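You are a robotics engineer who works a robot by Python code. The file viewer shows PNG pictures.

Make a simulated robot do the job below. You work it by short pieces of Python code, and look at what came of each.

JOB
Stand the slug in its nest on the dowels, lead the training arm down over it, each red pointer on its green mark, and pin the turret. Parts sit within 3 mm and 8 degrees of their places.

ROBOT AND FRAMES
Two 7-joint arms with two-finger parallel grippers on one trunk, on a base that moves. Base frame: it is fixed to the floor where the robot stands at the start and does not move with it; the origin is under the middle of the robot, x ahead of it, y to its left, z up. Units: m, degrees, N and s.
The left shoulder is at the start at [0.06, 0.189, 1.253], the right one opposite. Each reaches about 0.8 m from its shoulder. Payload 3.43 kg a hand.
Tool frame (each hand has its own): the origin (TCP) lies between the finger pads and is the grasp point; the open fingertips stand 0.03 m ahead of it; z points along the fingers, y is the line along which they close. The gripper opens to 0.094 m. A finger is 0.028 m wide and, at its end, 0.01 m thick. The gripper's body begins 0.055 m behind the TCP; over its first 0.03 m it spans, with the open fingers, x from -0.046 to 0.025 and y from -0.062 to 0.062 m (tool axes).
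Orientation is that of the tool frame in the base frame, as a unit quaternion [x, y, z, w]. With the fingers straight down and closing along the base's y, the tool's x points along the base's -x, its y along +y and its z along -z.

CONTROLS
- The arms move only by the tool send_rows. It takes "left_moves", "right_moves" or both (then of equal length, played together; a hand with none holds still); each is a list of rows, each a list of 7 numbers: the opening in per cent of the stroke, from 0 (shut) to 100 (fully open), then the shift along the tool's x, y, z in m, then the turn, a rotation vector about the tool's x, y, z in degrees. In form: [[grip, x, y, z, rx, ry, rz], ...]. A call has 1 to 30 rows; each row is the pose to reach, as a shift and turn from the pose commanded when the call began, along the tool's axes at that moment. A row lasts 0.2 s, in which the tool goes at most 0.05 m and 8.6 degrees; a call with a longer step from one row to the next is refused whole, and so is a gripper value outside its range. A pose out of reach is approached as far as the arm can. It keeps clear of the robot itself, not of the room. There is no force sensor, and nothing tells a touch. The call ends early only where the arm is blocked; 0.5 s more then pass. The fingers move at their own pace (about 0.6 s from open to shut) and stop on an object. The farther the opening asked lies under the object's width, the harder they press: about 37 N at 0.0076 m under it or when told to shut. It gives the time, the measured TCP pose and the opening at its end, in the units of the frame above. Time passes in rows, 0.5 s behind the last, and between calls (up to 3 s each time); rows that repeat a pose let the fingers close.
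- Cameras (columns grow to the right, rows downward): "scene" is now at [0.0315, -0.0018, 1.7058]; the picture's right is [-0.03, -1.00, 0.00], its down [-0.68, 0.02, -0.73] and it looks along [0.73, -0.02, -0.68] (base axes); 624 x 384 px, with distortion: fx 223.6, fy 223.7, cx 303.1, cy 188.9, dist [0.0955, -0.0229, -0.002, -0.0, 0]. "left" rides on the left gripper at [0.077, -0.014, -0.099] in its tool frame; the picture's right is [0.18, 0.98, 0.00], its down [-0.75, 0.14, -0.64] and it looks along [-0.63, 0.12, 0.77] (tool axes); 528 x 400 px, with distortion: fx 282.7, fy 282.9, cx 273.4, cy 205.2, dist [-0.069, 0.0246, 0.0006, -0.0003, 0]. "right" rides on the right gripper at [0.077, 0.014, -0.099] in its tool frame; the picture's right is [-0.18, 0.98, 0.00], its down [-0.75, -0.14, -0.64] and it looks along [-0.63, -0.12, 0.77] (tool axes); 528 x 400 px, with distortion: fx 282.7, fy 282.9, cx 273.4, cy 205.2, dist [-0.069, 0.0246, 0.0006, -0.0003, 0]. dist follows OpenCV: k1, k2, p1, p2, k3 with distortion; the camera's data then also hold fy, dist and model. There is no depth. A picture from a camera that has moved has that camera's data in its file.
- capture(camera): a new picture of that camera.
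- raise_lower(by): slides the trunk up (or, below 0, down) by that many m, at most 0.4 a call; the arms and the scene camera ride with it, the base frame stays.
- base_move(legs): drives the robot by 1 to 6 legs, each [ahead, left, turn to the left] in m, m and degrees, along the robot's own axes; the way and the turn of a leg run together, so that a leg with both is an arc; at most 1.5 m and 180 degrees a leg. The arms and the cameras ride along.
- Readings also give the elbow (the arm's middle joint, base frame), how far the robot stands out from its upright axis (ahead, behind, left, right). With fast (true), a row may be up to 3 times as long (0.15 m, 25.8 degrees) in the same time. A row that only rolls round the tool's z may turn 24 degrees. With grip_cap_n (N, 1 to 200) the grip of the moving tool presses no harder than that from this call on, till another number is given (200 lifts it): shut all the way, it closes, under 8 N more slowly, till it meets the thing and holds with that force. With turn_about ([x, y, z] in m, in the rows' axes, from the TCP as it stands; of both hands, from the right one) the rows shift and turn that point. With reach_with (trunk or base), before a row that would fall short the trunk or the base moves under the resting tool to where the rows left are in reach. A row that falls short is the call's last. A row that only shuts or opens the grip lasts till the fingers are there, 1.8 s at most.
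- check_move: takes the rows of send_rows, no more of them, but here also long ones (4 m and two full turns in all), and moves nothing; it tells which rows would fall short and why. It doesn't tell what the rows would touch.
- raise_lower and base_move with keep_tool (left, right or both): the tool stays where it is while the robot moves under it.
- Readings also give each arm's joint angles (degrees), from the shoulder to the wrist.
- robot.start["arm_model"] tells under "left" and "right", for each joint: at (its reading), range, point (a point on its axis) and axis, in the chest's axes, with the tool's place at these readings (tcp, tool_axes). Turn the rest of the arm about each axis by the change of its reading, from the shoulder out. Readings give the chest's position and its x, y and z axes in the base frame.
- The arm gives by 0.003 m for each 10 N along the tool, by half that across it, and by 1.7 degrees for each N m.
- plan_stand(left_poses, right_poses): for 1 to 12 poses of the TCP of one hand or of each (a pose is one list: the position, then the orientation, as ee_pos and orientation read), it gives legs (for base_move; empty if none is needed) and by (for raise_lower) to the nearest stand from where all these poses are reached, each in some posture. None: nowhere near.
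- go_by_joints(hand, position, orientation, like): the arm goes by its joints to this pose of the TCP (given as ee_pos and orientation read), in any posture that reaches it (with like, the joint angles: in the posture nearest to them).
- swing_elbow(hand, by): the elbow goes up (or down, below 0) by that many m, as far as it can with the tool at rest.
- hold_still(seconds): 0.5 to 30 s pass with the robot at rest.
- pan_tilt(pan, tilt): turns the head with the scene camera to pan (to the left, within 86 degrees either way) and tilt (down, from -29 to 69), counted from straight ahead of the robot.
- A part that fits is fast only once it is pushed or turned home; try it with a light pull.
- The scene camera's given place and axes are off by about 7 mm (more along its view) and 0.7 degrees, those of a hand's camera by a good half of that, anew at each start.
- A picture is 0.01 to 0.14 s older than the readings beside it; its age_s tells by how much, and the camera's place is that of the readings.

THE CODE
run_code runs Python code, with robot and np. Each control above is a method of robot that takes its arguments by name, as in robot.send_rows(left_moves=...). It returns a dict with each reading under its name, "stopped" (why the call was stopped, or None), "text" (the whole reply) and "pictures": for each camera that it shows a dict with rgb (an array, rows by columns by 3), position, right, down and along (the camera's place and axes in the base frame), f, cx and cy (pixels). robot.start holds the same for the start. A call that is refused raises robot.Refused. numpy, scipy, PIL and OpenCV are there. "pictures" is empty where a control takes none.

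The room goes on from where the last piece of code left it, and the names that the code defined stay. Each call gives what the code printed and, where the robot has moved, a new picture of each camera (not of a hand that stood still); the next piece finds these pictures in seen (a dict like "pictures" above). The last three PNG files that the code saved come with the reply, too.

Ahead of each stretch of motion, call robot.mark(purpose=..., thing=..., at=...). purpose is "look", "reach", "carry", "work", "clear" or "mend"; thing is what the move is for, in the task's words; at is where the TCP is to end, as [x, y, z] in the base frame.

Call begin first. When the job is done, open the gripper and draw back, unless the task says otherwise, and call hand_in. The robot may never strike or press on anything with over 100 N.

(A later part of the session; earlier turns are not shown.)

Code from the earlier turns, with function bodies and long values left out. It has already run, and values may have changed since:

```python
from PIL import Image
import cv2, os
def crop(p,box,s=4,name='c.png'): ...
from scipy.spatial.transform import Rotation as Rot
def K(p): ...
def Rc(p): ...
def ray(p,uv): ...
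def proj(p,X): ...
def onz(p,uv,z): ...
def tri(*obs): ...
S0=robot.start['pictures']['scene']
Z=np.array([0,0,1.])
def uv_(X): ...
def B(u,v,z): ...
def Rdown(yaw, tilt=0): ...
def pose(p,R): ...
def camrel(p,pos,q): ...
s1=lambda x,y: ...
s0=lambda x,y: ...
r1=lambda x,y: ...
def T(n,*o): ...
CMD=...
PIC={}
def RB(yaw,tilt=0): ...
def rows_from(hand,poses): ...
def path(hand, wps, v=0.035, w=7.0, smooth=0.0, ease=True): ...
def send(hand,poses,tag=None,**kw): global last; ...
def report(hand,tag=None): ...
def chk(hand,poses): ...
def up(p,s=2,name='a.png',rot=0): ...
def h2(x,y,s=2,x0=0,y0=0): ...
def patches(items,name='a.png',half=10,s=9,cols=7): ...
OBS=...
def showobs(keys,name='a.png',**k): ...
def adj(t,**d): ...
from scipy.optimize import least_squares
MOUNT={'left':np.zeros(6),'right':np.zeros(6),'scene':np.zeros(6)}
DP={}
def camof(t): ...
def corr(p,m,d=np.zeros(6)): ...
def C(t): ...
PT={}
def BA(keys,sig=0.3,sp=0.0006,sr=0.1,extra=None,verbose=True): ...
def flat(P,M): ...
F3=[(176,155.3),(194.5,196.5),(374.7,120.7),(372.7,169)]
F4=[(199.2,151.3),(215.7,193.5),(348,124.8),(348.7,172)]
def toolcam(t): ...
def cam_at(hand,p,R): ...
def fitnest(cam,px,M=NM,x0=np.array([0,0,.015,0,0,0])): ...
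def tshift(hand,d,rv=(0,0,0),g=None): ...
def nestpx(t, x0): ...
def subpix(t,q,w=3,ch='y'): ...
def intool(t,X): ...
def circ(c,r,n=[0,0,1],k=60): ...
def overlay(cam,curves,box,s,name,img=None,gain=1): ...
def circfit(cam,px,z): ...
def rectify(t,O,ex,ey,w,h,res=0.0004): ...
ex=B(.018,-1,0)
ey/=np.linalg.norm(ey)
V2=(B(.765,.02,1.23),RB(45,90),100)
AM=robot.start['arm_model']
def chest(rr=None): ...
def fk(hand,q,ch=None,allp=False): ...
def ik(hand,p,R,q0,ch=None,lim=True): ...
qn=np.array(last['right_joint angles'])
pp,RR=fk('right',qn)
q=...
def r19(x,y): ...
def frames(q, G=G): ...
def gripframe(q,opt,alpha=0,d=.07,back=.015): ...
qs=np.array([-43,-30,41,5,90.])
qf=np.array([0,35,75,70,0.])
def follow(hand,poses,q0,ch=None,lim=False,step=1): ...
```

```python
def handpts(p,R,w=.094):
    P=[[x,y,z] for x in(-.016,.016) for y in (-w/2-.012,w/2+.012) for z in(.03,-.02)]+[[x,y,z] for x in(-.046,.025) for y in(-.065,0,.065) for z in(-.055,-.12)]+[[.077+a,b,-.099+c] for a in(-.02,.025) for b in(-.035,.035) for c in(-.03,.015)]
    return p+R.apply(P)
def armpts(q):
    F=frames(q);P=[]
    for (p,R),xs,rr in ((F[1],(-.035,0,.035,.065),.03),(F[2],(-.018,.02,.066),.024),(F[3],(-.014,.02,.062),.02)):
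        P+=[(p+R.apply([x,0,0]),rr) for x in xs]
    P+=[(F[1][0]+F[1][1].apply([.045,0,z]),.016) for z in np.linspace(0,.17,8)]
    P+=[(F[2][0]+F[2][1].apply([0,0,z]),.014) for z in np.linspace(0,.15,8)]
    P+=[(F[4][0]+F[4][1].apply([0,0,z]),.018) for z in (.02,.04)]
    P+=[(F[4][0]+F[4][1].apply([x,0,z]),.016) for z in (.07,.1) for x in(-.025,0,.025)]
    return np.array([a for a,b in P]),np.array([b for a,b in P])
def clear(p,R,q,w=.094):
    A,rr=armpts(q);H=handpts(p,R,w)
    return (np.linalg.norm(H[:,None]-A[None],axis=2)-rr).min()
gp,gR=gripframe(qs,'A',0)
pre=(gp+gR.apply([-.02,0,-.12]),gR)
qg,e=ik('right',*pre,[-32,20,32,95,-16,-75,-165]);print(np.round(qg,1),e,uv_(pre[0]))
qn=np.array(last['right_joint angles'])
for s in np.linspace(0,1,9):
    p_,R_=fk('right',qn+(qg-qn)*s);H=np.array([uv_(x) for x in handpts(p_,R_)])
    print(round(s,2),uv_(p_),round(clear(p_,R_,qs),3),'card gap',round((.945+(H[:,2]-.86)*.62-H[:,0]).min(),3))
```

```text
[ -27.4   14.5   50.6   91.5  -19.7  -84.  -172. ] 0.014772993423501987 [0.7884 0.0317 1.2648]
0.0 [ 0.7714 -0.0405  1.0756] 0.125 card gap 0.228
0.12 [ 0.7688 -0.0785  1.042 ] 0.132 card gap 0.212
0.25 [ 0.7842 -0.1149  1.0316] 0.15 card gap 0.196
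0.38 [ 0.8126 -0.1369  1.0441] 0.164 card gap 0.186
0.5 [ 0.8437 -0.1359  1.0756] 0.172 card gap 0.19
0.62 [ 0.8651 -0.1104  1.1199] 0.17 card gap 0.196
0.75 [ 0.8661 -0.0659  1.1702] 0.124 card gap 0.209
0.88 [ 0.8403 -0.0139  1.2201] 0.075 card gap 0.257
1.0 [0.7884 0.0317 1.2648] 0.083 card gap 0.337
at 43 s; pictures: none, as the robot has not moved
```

```python
import json
fs=sorted(f for f in os.listdir('pics') if f.endswith('scene.png'))
ims=[];seenb=set()
for f in fs:
    j=json.load(open('pics/'+f[:-3]+'json'));im=np.array(Image.open('pics/'+f))[...,:3]
    h=hash(im.tobytes())
    if h in seenb: continue
    seenb.add(h)
    if j['position'][0]>.2: ims.append(im)
print(len(ims))
def sat(im,k=3):
    im=im.astype(float);m=im.mean(2,keepdims=True);return np.clip(255*(np.clip(m+k*(im-m),0,255)/255)**.7,0,255).astype(np.uint8)
av=np.mean(ims,0)
a=cv2.resize(sat(av[140:196,203:245]),None,fx=14,fy=14,interpolation=cv2.INTER_CUBIC)
b=cv2.resize(sat(S0['rgb'][104:160,172:214]),None,fx=14,fy=14,interpolation=cv2.INTER_CUBIC)
Image.fromarray(np.hstack([a,b])).save('a.png')
```

```text
18
at 43 s; pictures: a.png
```

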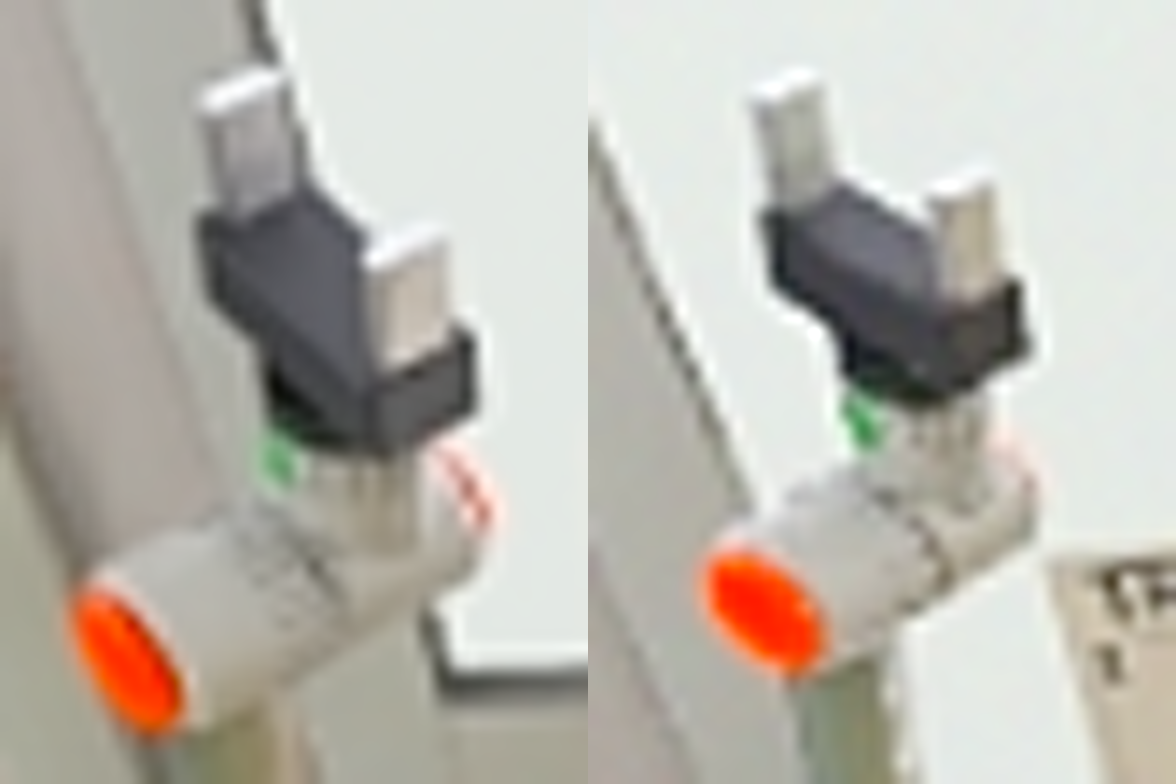

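```python
pre=(gp+gR.apply([-.04,0,-.115]),gR*Rot.from_euler('z',14,degrees=True))
qg,e=ik('right',*pre,[-32,20,36,98,-16,-85,-160]);print(np.round(qg,1),e,uv_(pre[0]))
print([round(clear(*fk('right',qn+(qg-qn)*s),qs),3) for s in np.linspace(0,1,9)])
robot.mark(purpose="reach",thing="training arm",at=[float(x) for x in gp])
last=robot.go_by_joints(hand='right',position=[float(x) for x in pre[0]],orientation=[float(x) for x in pre[1].as_quat()],like=[float(x) for x in qg])
CMD['right']=[pre[0],pre[1],100.];print(last['stopped']);report('right','R20')
up(PIC['R20'],2.5,'a.png')
```

```text
[ -28.    27.2   35.7   98.8  -19.   -88.8 -159.9] 0.0004354009530428194 [0.7953 0.0394 1.247 ]
[np.float64(0.125), np.float64(0.132), np.float64(0.152), np.float64(0.167), np.float64(0.173), np.float64(0.169), np.float64(0.128), np.float64(0.074), np.float64(0.077)]
None
R20 right t 45.3 uvz [0.7956 0.0395 1.2468] err mm [ 0.3  0.1 -0.2] rot err [-0.14  0.34 -0.23] w 0.0931 q [-28.3, 23.5, 42.3, 95.0, -18.6, -87.5, -159.7]
at 45 s; pictures: scene, right, a.png
```

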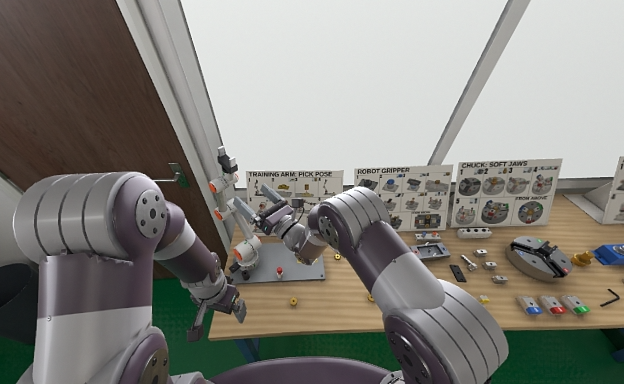

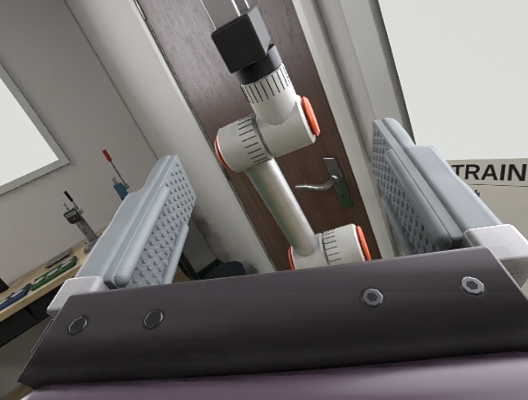

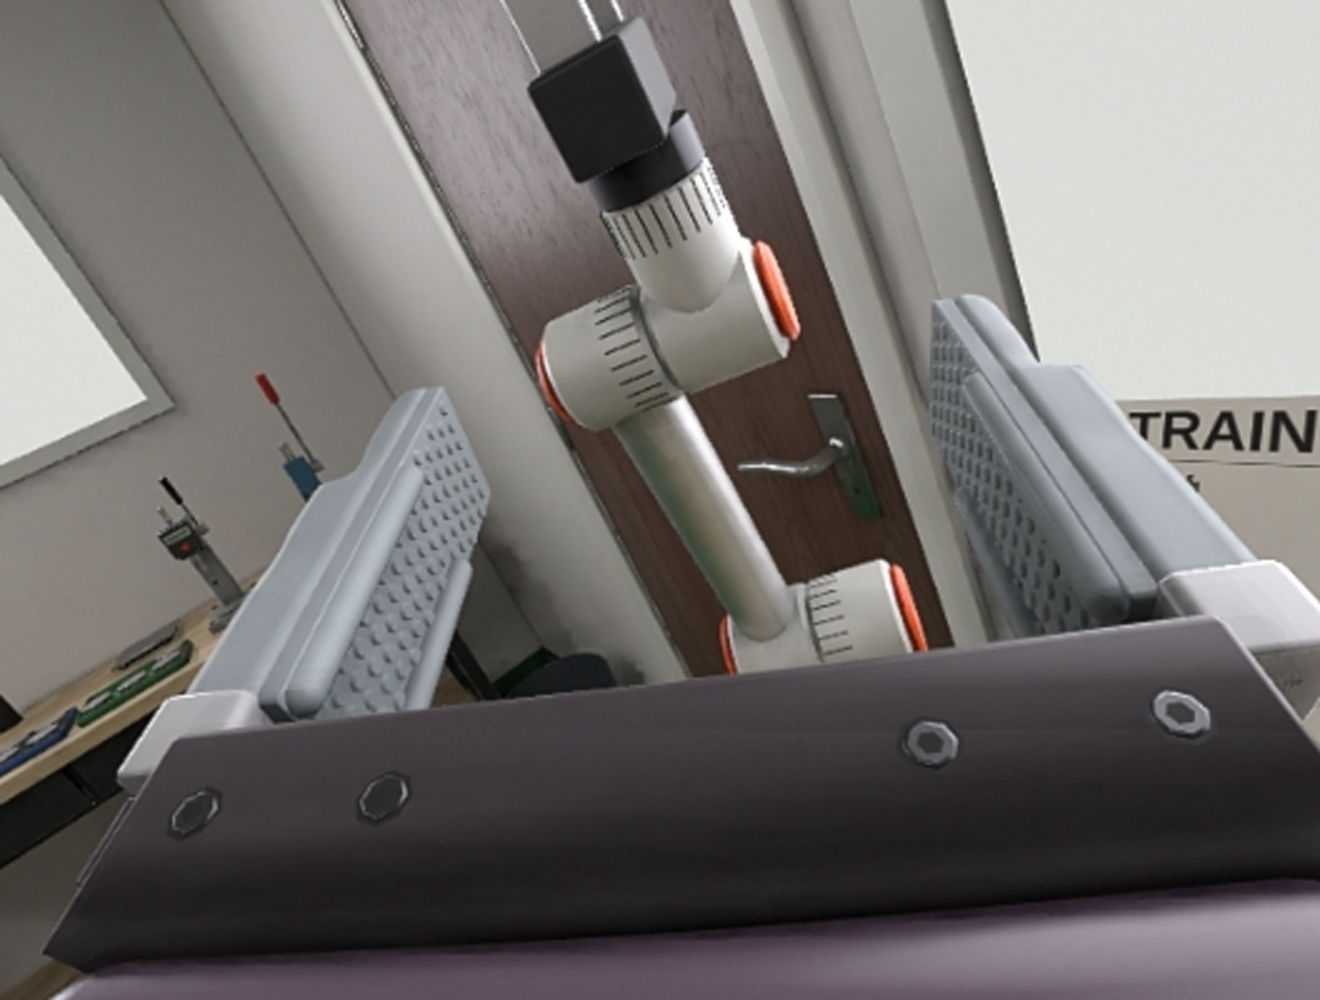

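```python
MA=Rot.from_matrix(np.array([[0,0,1],[0,-1,0],[1,0,0]]).T);MB=Rot.from_matrix(np.array([[0,0,-1],[0,1,0],[1,0,0]]).T)
def wristgrip(q,a=-.007,G=None):
    G=G or globals()['G'];F=frames(q,G);p=F[3][0];R=F[2][1]
    return p+R.apply([a,0,0]),R*MB
qs=np.array([-43,-30,41,5,-90.]);qm=np.array([0,35,75,5,-90.]);qf=np.array([0,35,75,70,0.])
ql=np.array(last['left_joint angles']);print(ql,uv_(np.array(last['left_ee_pos'])))
wp,wR=wristgrip(qs);lpre=(wp+wR.apply([0,0,-.085]),wR)
print('to pre');follow('left',[x[:2] for x in path('left',[(*lpre,100)])],ql,step=2)
print('lead');follow('left',[wristgrip(qs+(qm-qs)*np.array([min(1,1.5*s),s,s,s,0])) for s in np.linspace(0,1,13)],[30,10,30,100,-70,-90,20],step=2)
print('right II');follow('right',[gripframe(qm+(qf-qm)*np.array([0,0,0,max(0,(s-.3)/.7),min(1,s/.7)]),'A') for s in np.linspace(0,1,13)],[-10,40,30,80,-130,-30,50],step=2)
print(uv_(gripframe(qm,'A')[0]),uv_(gripframe(qm,'A')[1].as_matrix()[:,2]))
Image.fromarray(rectify('R1',B(1.03,-.08,.99),ex,ey,.2,.18,.0002)).save('a.png')
```

```text
[  4.1   6.5  29.8 134.   -1.1   9.5 -19.6] [0.578  0.1238 1.0547]
to pre
   [  5.   5.  31. 133.   5.   9. -28.] 0.0
   [ 14. -14.  49. 123.  39.  14. -73.] 0.0
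   [  24.  -18.   51.  120.   67.   23. -111.] 0.0
   [  32.  -12.   46.  120.   82.   35. -135.] 0.0
   [  39.   -3.   39.  119.   87.   48. -149.] 0.0
   [  42.    6.   34.  115.   90.   61. -156.] 0.0
   [  43.   15.   31.  107.   91.   74. -160.] 0.0
   [  43.   22.   30.   98.   94.   86. -161.] 0.0
   [  43.   24.   30.   96.   94.   88. -161.] 0.0
lead
   [ 31.  25.  31.  91. -75. -81.  21.] 0.0
   [ 23.  12.  36. 113. -56. -79. -11.] 0.0
   [  4.  10.  37. 127. -25. -84. -41.] 0.0
   [-20.  20.  34. 125.  10. -89. -61.] 0.0
   [-35.  35.  30. 111.  35. -87. -79.] 0.0
   [-39.  46.  29. 102.  40. -88. -95.] 0.0
   [ -42.   58.   29.   92.   43.  -89. -111.] 0.0
right II
   [  -0.   51.   21.   61. -148.  -52.   68.] 0.0
   [  -1.   31.   42.   72. -114.  -26.   36.] 0.0
   [ -3.  19.  66.  70. -42. -29. -30.] 0.0
   [ -7.  40.  53.  83. -13. -68. -43.] 0.0
   [-20.  61.  41.  82.  15. -91. -30.] 0.0
   [-25.  68.  34.  81.  25. -93. -14.] 0.0
   [-28.  69.  32.  81.  28. -92.   1.] 0.0
[ 0.8634 -0.1824  1.0315] [-0.0081  0.4225 -0.9063]
at 45 s; pictures: a.png
```

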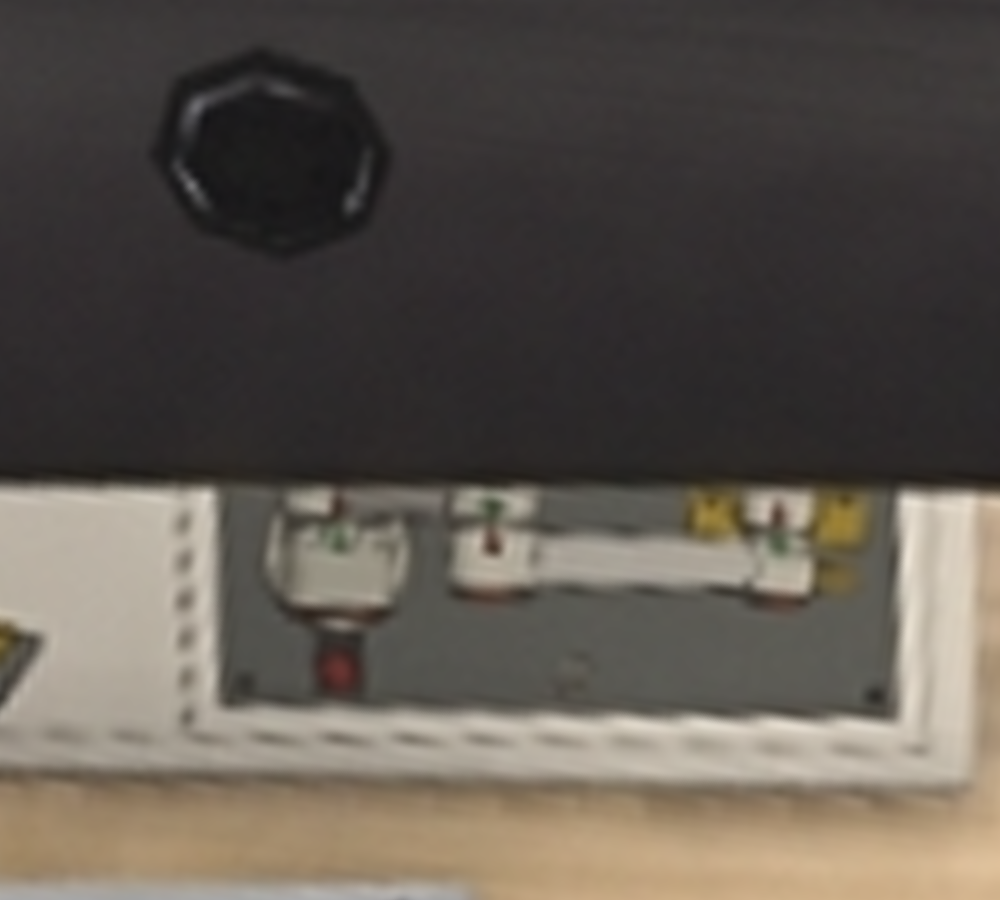

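```python
def grid(p,box,s,name,step=10,gam=1.0):
    x0,y0,x1,y1=box;im=(255*(p['rgb'][y0:y1,x0:x1]/255.)**gam).astype(np.uint8)
    im=cv2.resize(np.ascontiguousarray(im),None,fx=s,fy=s,interpolation=cv2.INTER_CUBIC);Image.fromarray(im).save(name)
grid(PIC['R20'],(195,0,345,190),6,'a.png',gam=.7)
grid(PIC['R19'],(215,0,365,140),7,'b.png')
grid(PIC['R19'],(215,205,315,280),9,'c.png')
```

```text
at 45 s; pictures: a.png, b.png, c.png
```

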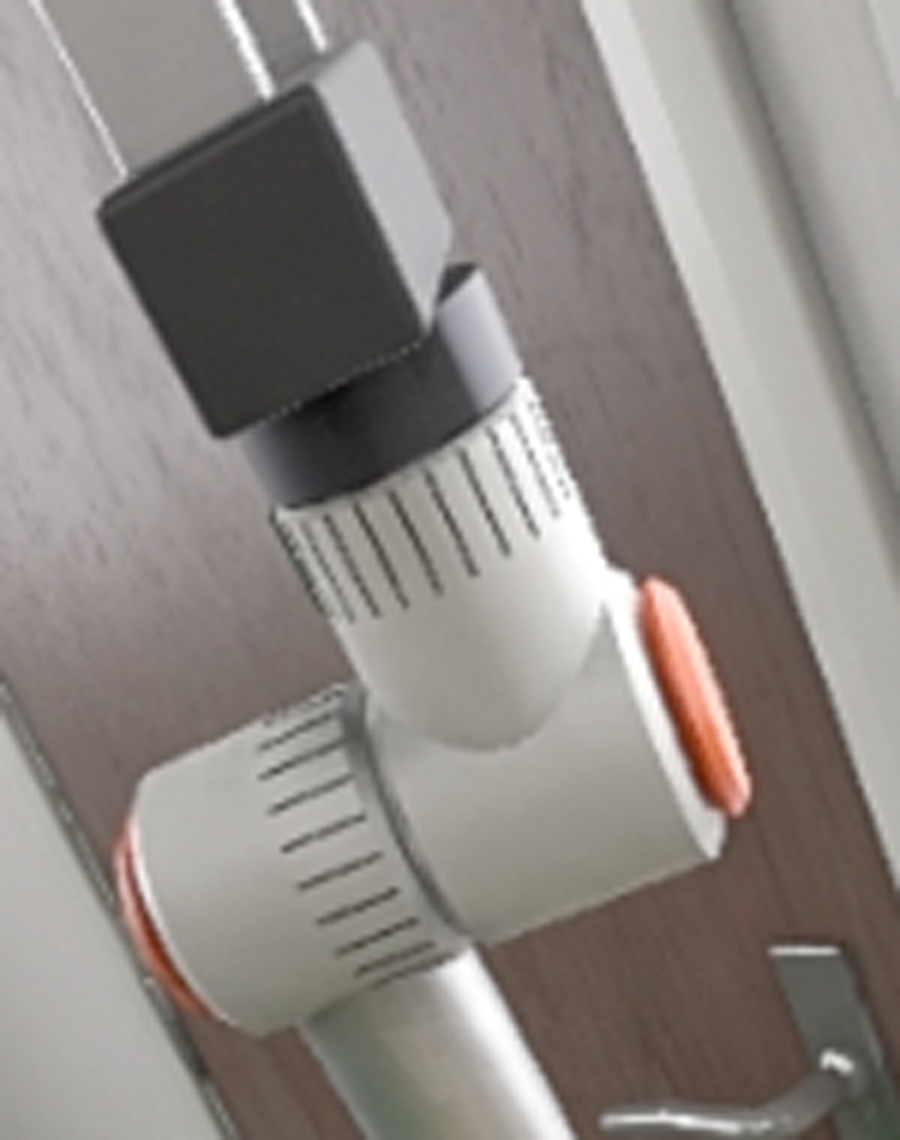

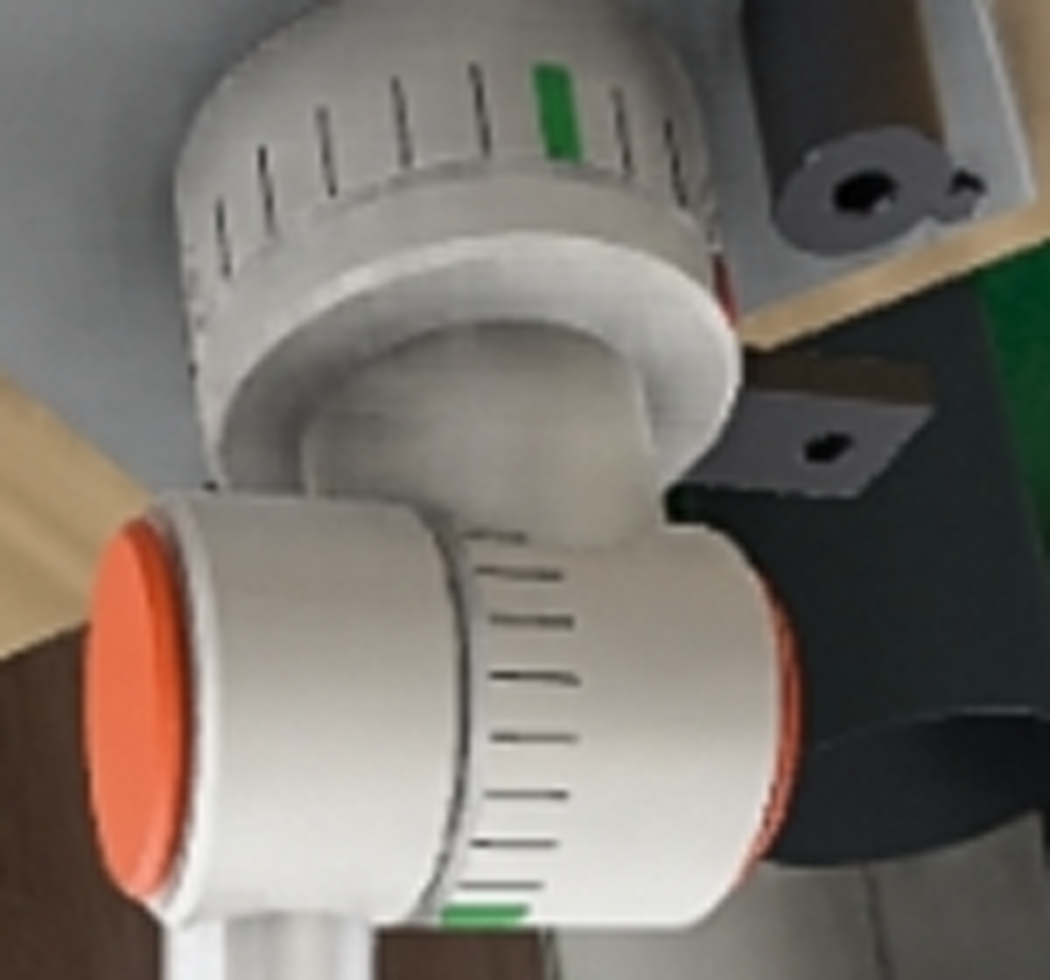

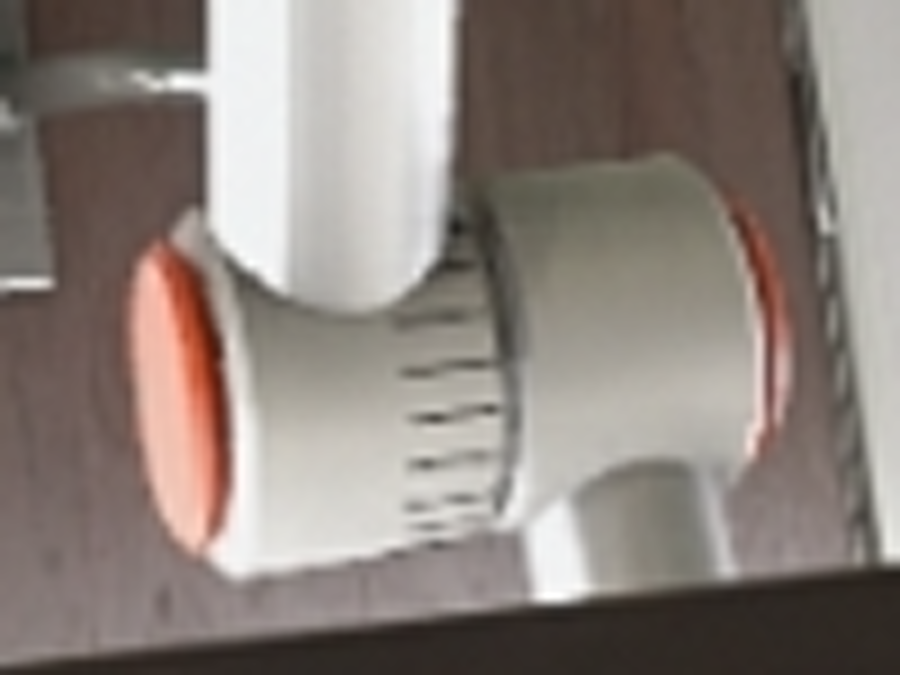

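```python
def r20(x,y): return h2(x,y,6,195,0)
T('wr near cap',(C('S1'),s1(104,310)),(C('S0'),s0(122,263)),(C('R20'),r20(165,915)))
T('wr far cap',(C('S1'),s1(238,243)),(C('R20'),r20(705,692)))
print(uv_(frames(qs)[3][0]+frames(qs)[3][1].apply([-.014,0,0])),uv_(frames(qs)[3][0]+frames(qs)[3][1].apply([.062,0,0])))
lpre=(wp+wR.apply([-.01,0,-.10]),wR)
qg,e=ik('left',*lpre,[31,15,35,105,-75,-90,21]);print(np.round(qg,1),e,uv_(lpre[0]))
for s in np.linspace(0,1,9):
    p_,R_=fk('left',ql+(qg-ql)*s);H=np.array([uv_(x) for x in handpts(p_,R_)])
    print(round(s,2),uv_(p_),round(clear(p_,R_,qs),3),round(H[:,2].min(),3))
```

```text
wr near cap [0.8348 0.1725 1.257 ] [2.3727 1.2993 2.8096]
wr far cap [0.8949 0.1191 1.2533] [0.7306 0.7306]
[0.8422 0.1763 1.254 ] [0.8988 0.1256 1.254 ]
[ 45.2  21.1  31.1  96.2 -87.8 -88.6  20.6] 0.0008930169820337614 [0.7717 0.237  1.2638]
0.0 [0.576  0.1236 1.0577] 0.165 1.027
0.12 [0.6468 0.1528 1.064 ] 0.116 1.025
0.25 [0.7102 0.1774 1.083 ] 0.089 1.039
0.38 [0.7616 0.1968 1.1118] 0.044 1.066
0.5 [0.7977 0.2106 1.146 ] 0.049 1.102
0.62 [0.8165 0.2197 1.1815] 0.03 1.115
0.75 [0.8177 0.2256 1.2143] 0.026 1.129
0.88 [0.8021 0.2306 1.2421] 0.03 1.144
1.0 [0.7717 0.237  1.2638] 0.067 1.157
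at 45 s; pictures: none, as the robot has not moved
```

```python
for tgt in [(B(.73,.265,1.245),RB(-40,90)),(B(.72,.25,1.24),RB(-33,85)),(B(.715,.235,1.25),RB(-28,80))]:
    qg,e=ik('left',*tgt,[40,15,35,105,-75,-90,21]);print(np.round(qg,1),e)
    print([round(float(clear(*fk('left',ql+(qg-ql)*s),qs)),3) for s in np.linspace(0,1,11)])
```

```text
[ 53.   22.2  31.8  99.  -92.9 -91.5  26.9] 0.0010964218481960084
[0.165, 0.125, 0.101, 0.082, 0.061, 0.047, 0.044, 0.044, 0.051, 0.07, 0.106]
[ 52.7  14.6  33.2 109.  -88.3 -83.8  23.3] 0.0006712907677966094
[0.165, 0.132, 0.114, 0.094, 0.08, 0.074, 0.067, 0.07, 0.072, 0.08, 0.104]
[ 50.8   6.3  32.6 116.7 -84.2 -76.4  24.6] 0.000985497600519338
[0.165, 0.137, 0.125, 0.106, 0.094, 0.086, 0.085, 0.083, 0.078, 0.083, 0.099]
at 45 s; pictures: none, as the robot has not moved
```

```python
tgt=(B(.715,.235,1.25),RB(-28,80))
qg,e=ik('left',*tgt,[40,15,35,105,-75,-90,21])
robot.mark(purpose="reach",thing="training arm",at=[float(x) for x in wp])
last=robot.go_by_joints(hand='left',position=[float(x) for x in tgt[0]],orientation=[float(x) for x in tgt[1].as_quat()],like=[float(x) for x in qg])
CMD['left']=[tgt[0],tgt[1],100.];print(last['stopped']);report('left','L2')
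up(PIC['L2'],2.5,'a.png',rot=2)
```

```text
None
L2 left t 47.5 uvz [0.7167 0.2358 1.248 ] err mm [ 1.7  0.8 -2. ] rot err [-0.04 -0.04  0.1 ] w 0.0941 q [51.1, 12.2, 20.1, 124.6, -84.0, -76.6, 23.2]
at 48 s; pictures: scene, left, a.png
```

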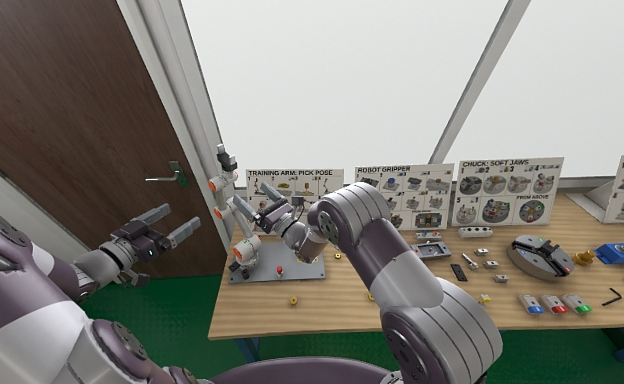

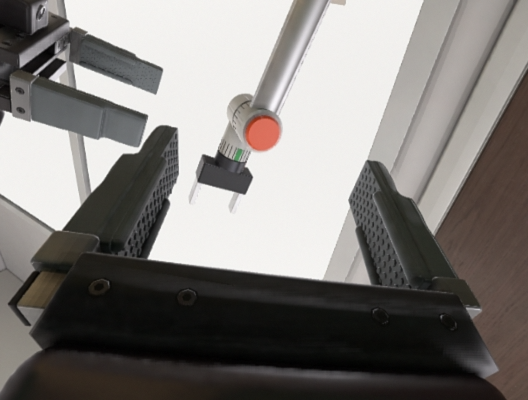

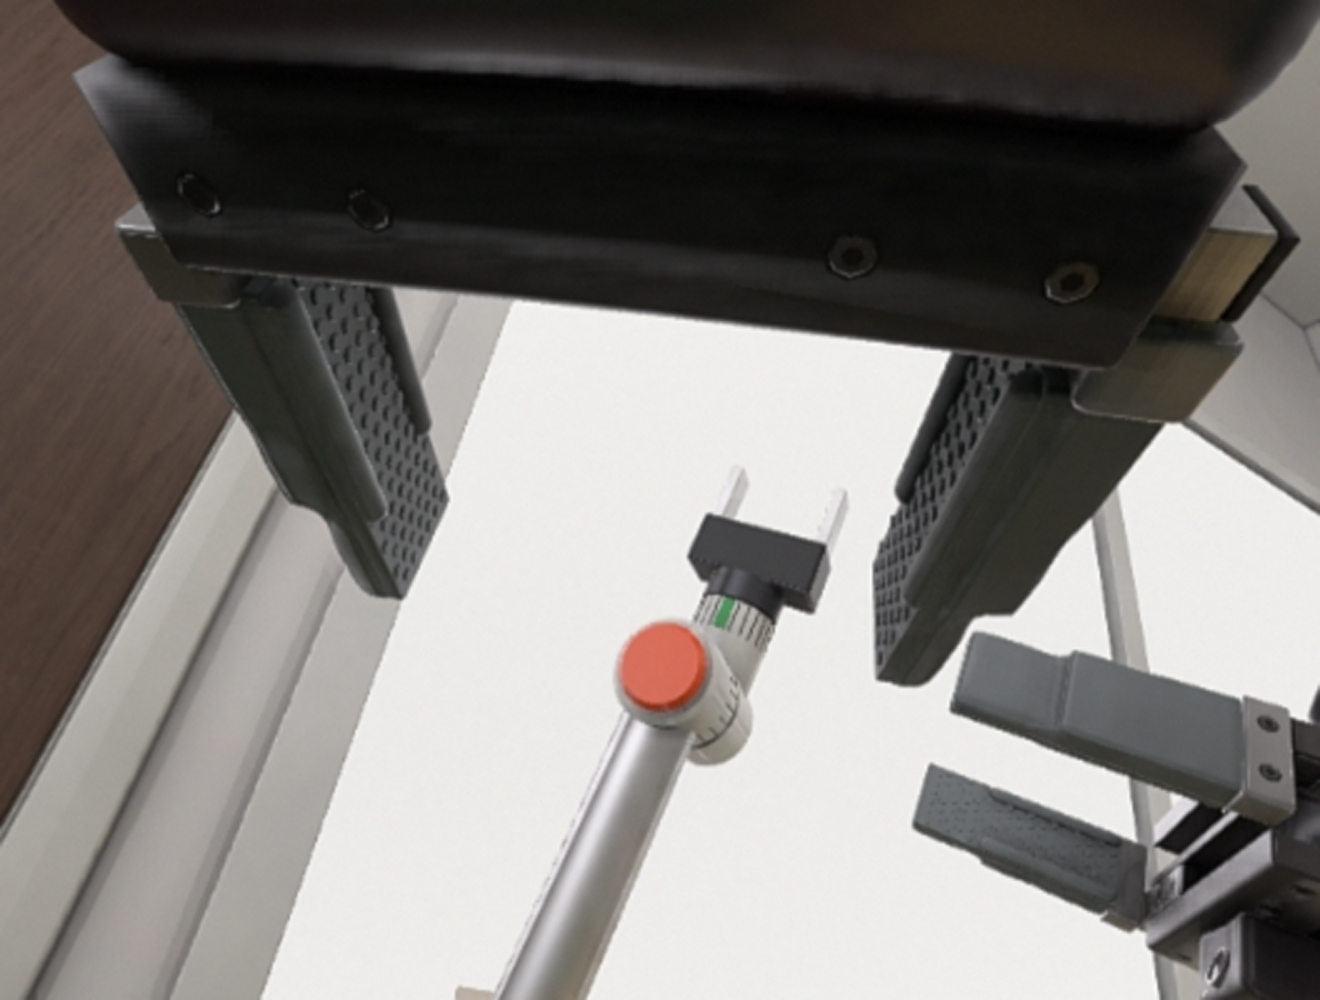

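```python
PIC['S21']=seen['scene']
SR=[(77,325),(153,319),(371.8,297.7),(471.8,285.7)];SL=[(98.5,287.5),(186.5,297.6),(380.3,316.8),(448.6,322)]
patches([('R',PIC['R20'],q) for q in SR]+[('L',PIC['L1'],q) for q in SL],'c.png',half=16,s=7,cols=4)
grid(PIC['L2'],(180,85,300,225),8,'a.png',gam=1.0)
grid(PIC['S21'],(200,135,300,295),7,'b.png')
```

```text
at 48 s; pictures: c.png, a.png, b.png
```

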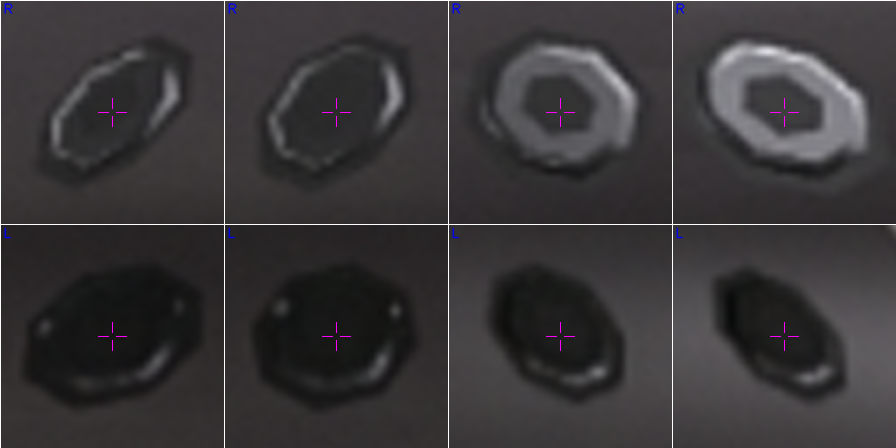

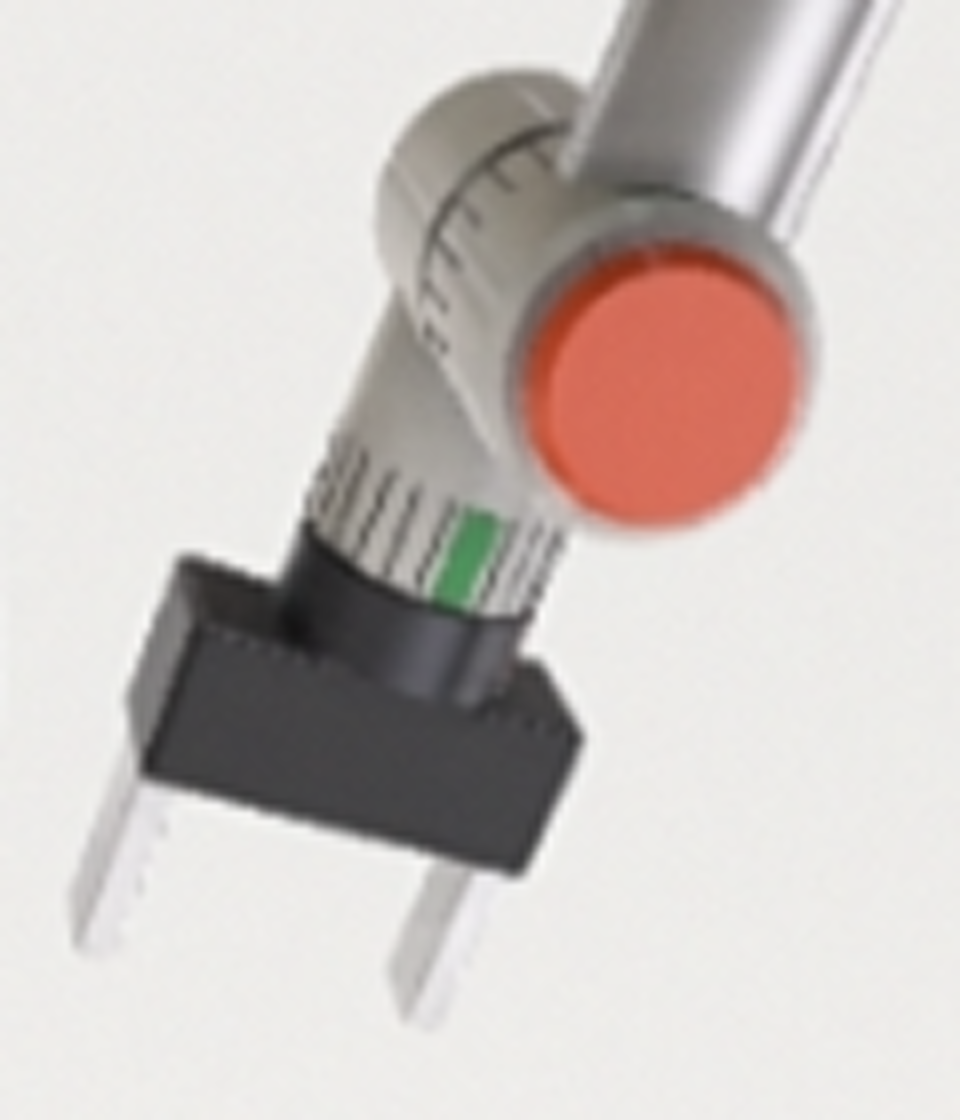

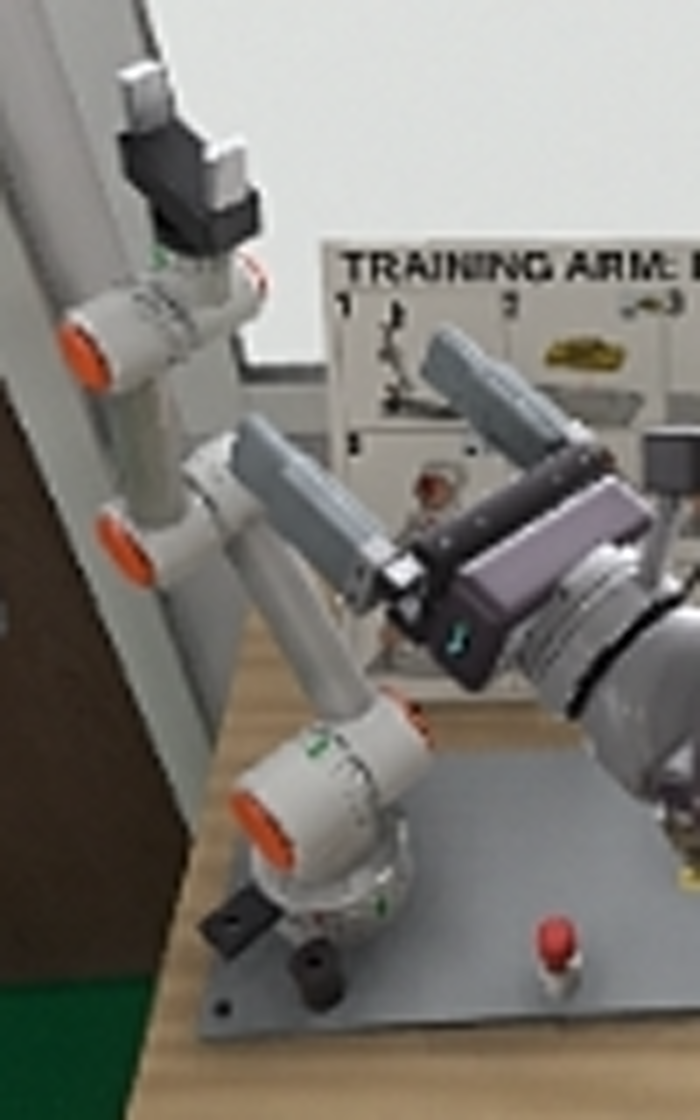

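```python
# left camera mount from gripper features (same gripper on both hands)
tcR=toolcam('R20')
def mirror_tri(cam,a,b):
    o1,d1=ray(cam,a);o2,d2=ray(cam,b);m=np.array([1,-1,1]);o2=o2*m;d2=d2*m
    A=np.zeros((3,3));bb=np.zeros(3)
    for o,d in((o1,d1),(o2,d2)):M=np.eye(3)-np.outer(d,d);A+=M;bb+=M@o
    return np.linalg.solve(A,bb)
SR=[(77.3,325),(153,319),(371.8,297.7),(471.8,285.7)];SL=[(98.6,287.6),(186.1,297.6),(379.9,316.2),(448,321.5)]
so=mirror_tri(tcR,SR[0],SR[3]);si=mirror_tri(tcR,SR[1],SR[2]);print(so,si)
TIP=[]
for i,(a,b) in enumerate(zip(F3,F4)):
    q=dict(tcR);q['position']=tcR['position']+np.array([0,-.012 if i<2 else .012,0]);TIP.append(tri((tcR,a),(q,b))[0])
GP=np.array([so,si,si*[1,-1,1],so*[1,-1,1]]+TIP);print(GP, proj(tcR,GP[:4])-SR)
MOUNT['left']=np.zeros(6);tl0=toolcam('L1')
FL=[(177.5,127.3),(178.5,174.5),(365.3,159.8),(348,200)]
def f(m):
    e=(proj(corr(tl0,m[:6]),GP)-np.array(SL+FL)).ravel()/np.repeat([1,1,1,1,.7,1.5,.7,1.5],2)
    ns=list(OBS['L1']);e2=(proj(corr(PIC['L1'],m[:6],m[6:]),[PT[n] for n in ns])-np.array([OBS['L1'][n] for n in ns])).ravel()/.4
    return np.r_[e,e2,m[:3]/.003,np.degrees(m[3:6])/.3,m[6:9]/.001,np.degrees(m[9:])/.1]
s=least_squares(f,np.zeros(12),x_scale=.001);print(np.round(s.fun,1));MOUNT['left']=s.x[:6];DP['L1']=s.x[6:]
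print(MOUNT['left'][:3]*1000,np.degrees(MOUNT['left'][3:]),toolcam('L1')['position'],tcR['position'])
```

```text
[ 0.0214 -0.041  -0.0675] [ 0.0218 -0.0223 -0.0677]
[[ 0.0214 -0.041  -0.0675]
 [ 0.0218 -0.0223 -0.0677]
 [ 0.0218  0.0223 -0.0677]
 [ 0.0214  0.041  -0.0675]
 [ 0.0128 -0.0466  0.0239]
 [-0.0125 -0.0463  0.023 ]
 [ 0.0135  0.0483  0.0236]
 [-0.0118  0.048   0.0227]] [[-0.0086  0.0727]
 [-0.0015  0.0433]
 [-0.009  -0.0468]
 [-0.0253 -0.0827]]
[-1.5  0.4 -0.2  0.3 -0.6 -0.8 -1.1 -1.2  1.2  2.4  0.8 -0.4  3.4 -0.2
  1.3 -1.1 -0.2 -0.3 -0.1  0.5  1.3  0.  -1.1 -0.7 -0.4  0.5  0.3 -0.1
 -0.5 -1.4  1.4  0.4 -0.8 -0.8  0.7 -1.  -0.3 -1.2]
[ 0.9381 -0.2433 -1.5794] [-0.4326  0.4056  0.1155] [ 0.0783 -0.0142 -0.1006] [ 0.0716  0.0125 -0.0973]
at 48 s; pictures: none, as the robot has not moved
```

```python
P0=dict(u0=.815,v0=.125,yaw0=1.1,zs=.9595,L1=.17,L2=.15,off=.0425,
 rb=.04,zt=.888,gz=50.,rt=.06,ztab=.907,zpost=.8975,zr=.902,
 r1=.03,s1=.025,t1=.015,g1=0.,c1n=-.033,c1f=.064,ru=.016,au=.044,
 r2=.024,s2=.022,t2=.03,c2n=-.018,c2f=.066,rf=.014,af=.002,ph2=0.,
 r3=.02,s3=.02,t3=.012,c3n=-.016,c3f=.062,ph3=0.,
 r4=.017,h4=.045,t4=.037,g5=0.,bx=.033,by=.013,bz0=.057,bz1=.085,fx=.026,fz=.114,pr1=0.,pr2=0.,pr3=0.,pr5=0.,g2=0.,g3=0.,k1=.033,k2=.012,k3=.028,k5=.05)
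ANG={'yaw0','gz','g1','ph2','ph3','g5','pr1','pr2','pr3','pr5','g2','g3'}
def rad(phi): p=np.radians(phi);return np.array([0,-np.sin(p),np.cos(p)])
def azi(phi): p=np.radians(phi);return np.array([-np.cos(p),-np.sin(p),0])
X_=np.array([1.,0,0])
def feat(key,g,F):
    k=key[0];L=lambda i,v:F[i][0]+F[i][1].apply(v);D=lambda i,v:F[i][1].apply(v)
    Rb=Rot.from_euler('z',16.5+g['yaw0'],degrees=True);cb=B(g['u0'],g['v0'],0)
    if k=='blk': return 'pt',L(4,[key[1]*g['bx'],key[2]*g['by'],g['bz1'] if key[3] else g['bz0']])
    if k=='tip': return 'pt',L(4,[key[1]*g['fx'],0,g['fz']])
    if k=='cap': return 'pt',L(key[1],[g['c%d%s'%(key[1],key[2])],0,0])
    if k=='tick0': return 'pt',cb+Rb.apply(g['rb']*azi(g['gz']+15*key[1]))+g['zt']*Z
    if k=='red0': return 'pt',cb+D(0,g['rb']*azi(g['gz']))+g['zr']*Z
    if k=='tick1': return 'pt',L(0,g['t1']*X_+g['r1']*rad(g['g1']+15*key[1]))
    if k=='tick2': return 'pt',F[2][0]+D(1,g['t2']*X_+g['r2']*rad(g['ph2']+15*key[1]))
    if k=='tick3': return 'pt',F[3][0]+D(2,g['t3']*X_+g['r3']*rad(g['ph3']+15*key[1]))
    if k=='tick5': return 'pt',F[4][0]+D(3,g['r4']*azi(g['g5']+15*key[1])+g['t4']*Z)
    if k=='red1': return 'pt',L(1,g['k1']*X_+g['r1']*rad(g['pr1']))
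    if k=='red2': return 'pt',L(2,g['k2']*X_+g['r2']*rad(g['pr2']))
    if k=='red3': return 'pt',L(3,g['k3']*X_+g['r3']*rad(g['pr3']))
    if k=='red5': return 'pt',L(4,g['r4']*azi(g['pr5'])+g['k5']*Z)
    if k=='tab': return 'pt',cb+D(0,[-g['rt'],0,0])+g['ztab']*Z
    if k=='post': return 'pt',cb+Rb.apply([-g['rt'],0,0])+g['zpost']*Z
    if k=='hous': return 'cyl',F[key[1]][0],D(0,X_),g['r%d'%key[1]]
    if k=='up': return 'cyl',L(1,g['au']*X_),D(1,Z),g['ru']
    if k=='fore': return 'cyl',L(2,g['af']*X_),D(2,Z),g['rf']
    if k=='h5': return 'cyl',F[4][0],D(4,Z),g['r4']
    if k=='seam': return 'circ',L(key[1],g['s%d'%key[1]]*X_),D(0,X_),g['r%d'%key[1]]-.0005
    if k=='seam5': return 'circ',L(4,g['h4']*Z),D(4,Z),g['r4']-.0003
    if k=='W': return 'pt',PT[key[1]]
AO=[]  # picture, state, key, pixel, sigma
def add(t,st,key,conv,*pts,sig=.5):
    for q in pts: AO.append((t,st,key,conv(*q),sig))
r19a=lambda x,y:h2(x,y,7,215,0);r19b=lambda x,y:h2(x,y,9,215,205);l2=lambda x,y:h2(x,y,8,180,85);s21=lambda x,y:h2(x,y,7,200,135);l0=lambda x,y:h2(x,y,4,130,160)
for k,q in {(1,-1,1):(98,208),(1,1,1):(315,82),(1,1,0):(430,340),(1,-1,0):(220,442),(-1,1,1):(367,40)}.items(): add('R20',0,('blk',*k),r20,q,sig=.7)
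for k,q in {(1,-1,0):(195,628),(1,-1,1):(140,777),(1,1,0):(182,551),(-1,-1,0):(587,738),(-1,-1,1):(521,882)}.items(): add('L2',0,('blk',*k),l2,q,sig=.7)
add('L2',0,('tip',1),l2,(92,930),sig=1);add('L2',0,('tip',-1),l2,(415,1005),sig=1)
add('S21',0,('tip',1),s21,(224,145),sig=.7);add('S21',0,('tip',-1),s21,(140,68),sig=.7)
add('L2',0,('tick5',0),l2,(468,555));add('L2',0,('cap',3,'n'),l2,(672,397))
add('L2',0,('seam',3),l2,(565,125),(500,150),(445,205),(422,260))
add('L2',0,('seam5',),l2,(335,552),(400,592),(480,616))
add('L2',0,('fore',),l2,(627,0),(562,175),(897,0),(788,243),sig=1)
add('R20',0,('hous',3),r20,(152,771),(250,722),(262,1037),(490,942),(700,865))
add('R20',0,('seam',3),r20,(354,712),(375,780),(410,860),(450,925))
add('R20',0,('h5',),r20,(272,515),(355,670),(528,380),(603,565))
add('R20',0,('seam5',),r20,(290,508),(350,494),(420,464),(480,422))
add('R20',0,('fore',),r20,(300,1027),(367,1135),(470,950),(568,1135))
add('R20',0,('cap',3,'f'),r20,(708,690),sig=1)
for i,q in enumerate([(299,731),(305,760),(311,795),(324,833),(340,871),(358,906),(376,936),(395,961)]): add('R20',0,('tick3',i+3),r20,q)
for i,q in enumerate([(352,565),(381,555),(413,540),(449,524),(483,503),(513,484),(537,465)]): add('R20',0,('tick5',i+3),r20,q)
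add('R20',0,('cap',2,'f'),lambda x,y:h2(x,y,2.5),(912,603),sig=1.5)
add('R20',0,('seam',2),lambda x,y:h2(x,y,2.5),(808,610),(814,645),sig=.7)
add('R20',0,('hous',2),lambda x,y:h2(x,y,2.5),(850,566),(875,560),sig=.7)
add('R20',0,('fore',),lambda x,y:h2(x,y,2.5),(720,585),(782,580),sig=.7)
add('R19',0,('hous',1),r19a,(200,493),(400,503),(690,523),(560,927),(680,926))
add('R19',0,('seam',1),r19a,(432,522),(460,600),(467,700),(455,830),(427,910))
add('R19',0,('cap',1,'f'),r19a,(127,712),sig=.7)
for i,q in enumerate([(485,916),(502,885),(514,844),(527,795),(534,738),(535,678),(532,621),(520,574)]): add('R19',0,('tick1',i),r19a,q)
for i,q in enumerate([(676,163),(624,133),(557,112),(481,110),(401,122),(328,152),(266,190),(224,238)]): add('R19',0,('tick0',i-2),r19a,q)
add('R19',0,('tab',),r19a,(828,449));add('R19',0,('post',),r19a,(864,192))
add('R19',0,('up',),r19a,(164,960),(374,960))
add('R19',0,('hous',2),r19b,(500,180),(660,156),(250,577),(400,552))
add('R19',0,('seam',2),r19b,(484,210),(508,300),(518,400),(507,500))
add('R19',0,('cap',2,'f'),r19b,(168,400),sig=.7)
add('R19',0,('up',),r19b,(207,5),(209,200),(458,5),(448,210))
add('R19',0,('fore',),r19b,(525,530),(535,595),(720,490),(732,570))
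for key,q in {('cap',3,'n'):(84,358),('cap',2,'n'):(125,551),('cap',1,'n'):(262,833),('tick1',0):(317,746),('tick5',0):(159,260),('tab',):(232,922),('post',):(312,962),('tick0',0):(383,905),('red0',):(320,920)}.items(): add('S21',0,key,s21,q)
for key,q in {('tick0',0):(533,486),('red0',):(575,486),('post',):(571,455),('tab',):(643,481)}.items(): add('L1',0,key,h2,q)
add('S0',0,('cap',3,'n'),s0,(122,263));add('S0',0,('tick5',0),s0,(158,199));add('S0',0,('tick1',0),s0,(296,527))
for n in ('hR','hL','wL','sFR','sBR'): add('S0',0,('W',n),lambda x,y:(x,y),OBS['S0'][n],sig=.7)
for n in ('wL','sFR','sBR'): add('S21',0,('W',n),lambda x,y:(x,y),tuple(proj(C('S21'),PT[n])[0]),sig=3)
for n in OBS['L1']: add('L1',0,('W',n),lambda x,y:(x,y),OBS['L1'][n])
GM=dict(P0);QS={0:np.array([-43,-30,41,5,-90.])}
def FIT(extra=None,verbose=True,states=None):
    names=list(P0);pics=sorted({a[0] for a in AO});sts=sorted({a[1] for a in AO})
    sc=np.array([1. if n in ANG else .001 for n in names])
    x0=np.r_[np.array([GM[n] for n in names])/sc,np.concatenate([QS[s] for s in sts]),np.concatenate([np.r_[DP.get(t,np.zeros(6))[:3]*1000,np.degrees(DP.get(t,np.zeros(6))[3:])] for t in pics])]
    n1=len(names);n2=n1+5*len(sts)
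    nrm={}
    for i,a in enumerate(AO):
        p=PIC[a[0]];n=cv2.undistortPointsIter(np.array([[a[3]]],float),K(p),np.array(p['dist'],float),None,None,(3,100,1e-9))[0,0];nrm[i]=np.array([n[0],n[1],1.])
    def un(x): return dict(zip(names,x[:n1]*sc)),dict(zip(sts,x[n1:n2].reshape(-1,5))),{t:np.r_[d[:3]/1000,np.radians(d[3:])] for t,d in zip(pics,x[n2:].reshape(-1,6))}
    cc={};fc={}
    def res(x,show=False):
        g,Q,Dd=un(x);cams={}
        for t in pics:
            kk=(t,Dd[t].tobytes())
            if kk not in cc: c=corr(PIC[t],MOUNT[camof(t)],Dd[t]);cc[kk]=(c['position'],Rc(c),c['f'])
            cams[t]=cc[kk]
        ft={};gk=x[:n1].tobytes()
        for s_ in sts:
            kk=(s_,gk,Q[s_].tobytes())
            if kk not in fc:
                F=frames(Q[s_],g);fc[kk]={key:feat(key,g,F) for key in {a[2] for a in AO if a[1]==s_}}
            ft[s_]=fc[kk]
        out=[]
        for i,(t,s_,key,uv,sig) in enumerate(AO):
            o,R,f_=cams[t];ff=ft[s_][key];n=nrm[i]
            if ff[0]=='pt':
                c=(ff[1]-o)@R;e=(c[:2]/c[2]-n[:2])*f_
            else:
                d=R@n;d/=np.sqrt(d@d);w=ff[1]-o;ax=ff[2]
                if ff[0]=='cyl':
                    m=np.cross(d,ax);mn=np.sqrt(m@m);m/=mn;dep=(w@d-(w@ax)*(d@ax))/mn**2
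                    e=np.array([(abs(w@m)-ff[3])/dep*f_])
                else:
                    wp=-w+(w@ax)*ax;dp=d-(d@ax)*ax;A=dp@dp;Bq=wp@dp;disc=Bq*Bq-A*(wp@wp-ff[3]**2)
                    tt=(-Bq-np.sqrt(max(disc,0)))/A;h=(o+tt*d-ff[1]);rr=h-(h@ax)*ax;rr/=np.sqrt(rr@rr)
                    tang=np.cross(ax,rr);m=np.cross(d,tang);m/=np.sqrt(m@m)
                    e=np.array([(ff[1]+ff[3]*rr-o)@m/tt*f_])
            out.append(e/sig)
            if show and np.abs(e).max()>2*sig: print('  big',t,key,np.round(e,1))
        out.append([(g[n]-P0[n])/(.15 if n=='yaw0' else 60 if n in ANG else .015) for n in names])
        for s_ in sts: out.append((Q[s_]-QS[s_])/30)
        for t in pics:
            k=3 if camof(t)=='scene' else 1.5 if camof(t)=='left' else 1
            out+=[Dd[t][:3]/(.0008*k),np.degrees(Dd[t][3:])/(.12*k)]
        if extra: out.append(extra(g,Q,Dd))
        return np.concatenate(out)
    s=least_squares(res,x0,loss='soft_l1',f_scale=2,max_nfev=25)
    g,Q,Dd=un(s.x);GM.update(g);QS.update(Q);DP.update(Dd)
    sd=np.sqrt(np.diag(np.linalg.inv(s.jac.T@s.jac)))
    if verbose:
        res(s.x,True);print('cost',s.cost,len(s.fun))
        print(', '.join('%s %.1f(%.1f)'%(n,v,d) for n,v,d in zip(names,s.x,sd) if d<(50 if n in ANG else 12)))
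        for i,s_ in enumerate(sts): print('state',s_,np.round(Q[s_],2),np.round(sd[n1+5*i:n1+5*i+5],2))
        for t in pics: print(t,np.round(uv_(Dd[t][:3])*1000,1),np.round(np.degrees(Dd[t][3:]),2))
import time;t0=time.time();FIT();print(time.time()-t0)
```

```text
big L2 ('tick5', 0) [-3.8 -0.8]
  big R20 ('seam', 2) [1.6]
  big R20 ('fore',) [-3.3]
  big R19 ('seam', 2) [-1.2]
cost 71.16419685675866 327
u0 819.4(0.9), v0 124.3(0.8), yaw0 1.1(0.1), zs 958.8(1.0), L1 169.4(0.8), L2 157.4(1.4), off 35.9(0.7), rb 41.9(0.3), zt 888.7(1.1), gz 45.2(0.5), rt 63.9(0.5), ztab 906.9(1.2), zpost 897.0(1.2), zr 903.6(1.4), r1 30.0(0.2), s1 19.2(0.5), t1 9.5(0.5), g1 -0.1(0.6), c1n -33.3(1.9), c1f 60.0(0.8), ru 16.0(0.2), au 38.3(0.5), r2 24.7(0.3), s2 18.7(0.8), c2n -20.3(2.0), c2f 60.8(1.0), rf 13.7(0.2), af -0.2(0.7), r3 20.5(0.2), s3 17.5(0.7), t3 8.7(0.7), c3n -21.6(1.2), c3f 59.0(1.0), ph3 -28.7(1.0), r4 17.3(0.2), h4 45.6(0.3), t4 38.0(0.3), g5 13.6(0.8), bx 28.8(0.4), by 12.3(0.2), bz0 58.8(0.4), bz1 83.2(0.5), fx 25.4(0.8), fz 114.0(1.0)
state 0 [-44.93 -29.69  44.05   0.57 -89.83] [0.36 0.5  0.95 0.64 0.57]
L1 [-0.6 -0.2 -0.8] [-0.38  0.03 -0.04]
L2 [ 1.1 -1.1 -0.3] [ 0.    0.07 -0.02]
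R19 [ 0.3  0.9 -0.5] [-0.03 -0.02 -0.02]
R20 [0.1 0.4 3.2] [0.31 0.01 0.01]
S0 [ 0.7 -0.3 -0.8] [ 0.17 -0.01 -0.29]
S21 [ 0.1 -0.3 -0.1] [ 0.04 -0.04 -0.1 ]
13.64494514465332
at 48 s; pictures: none, as the robot has not moved
```

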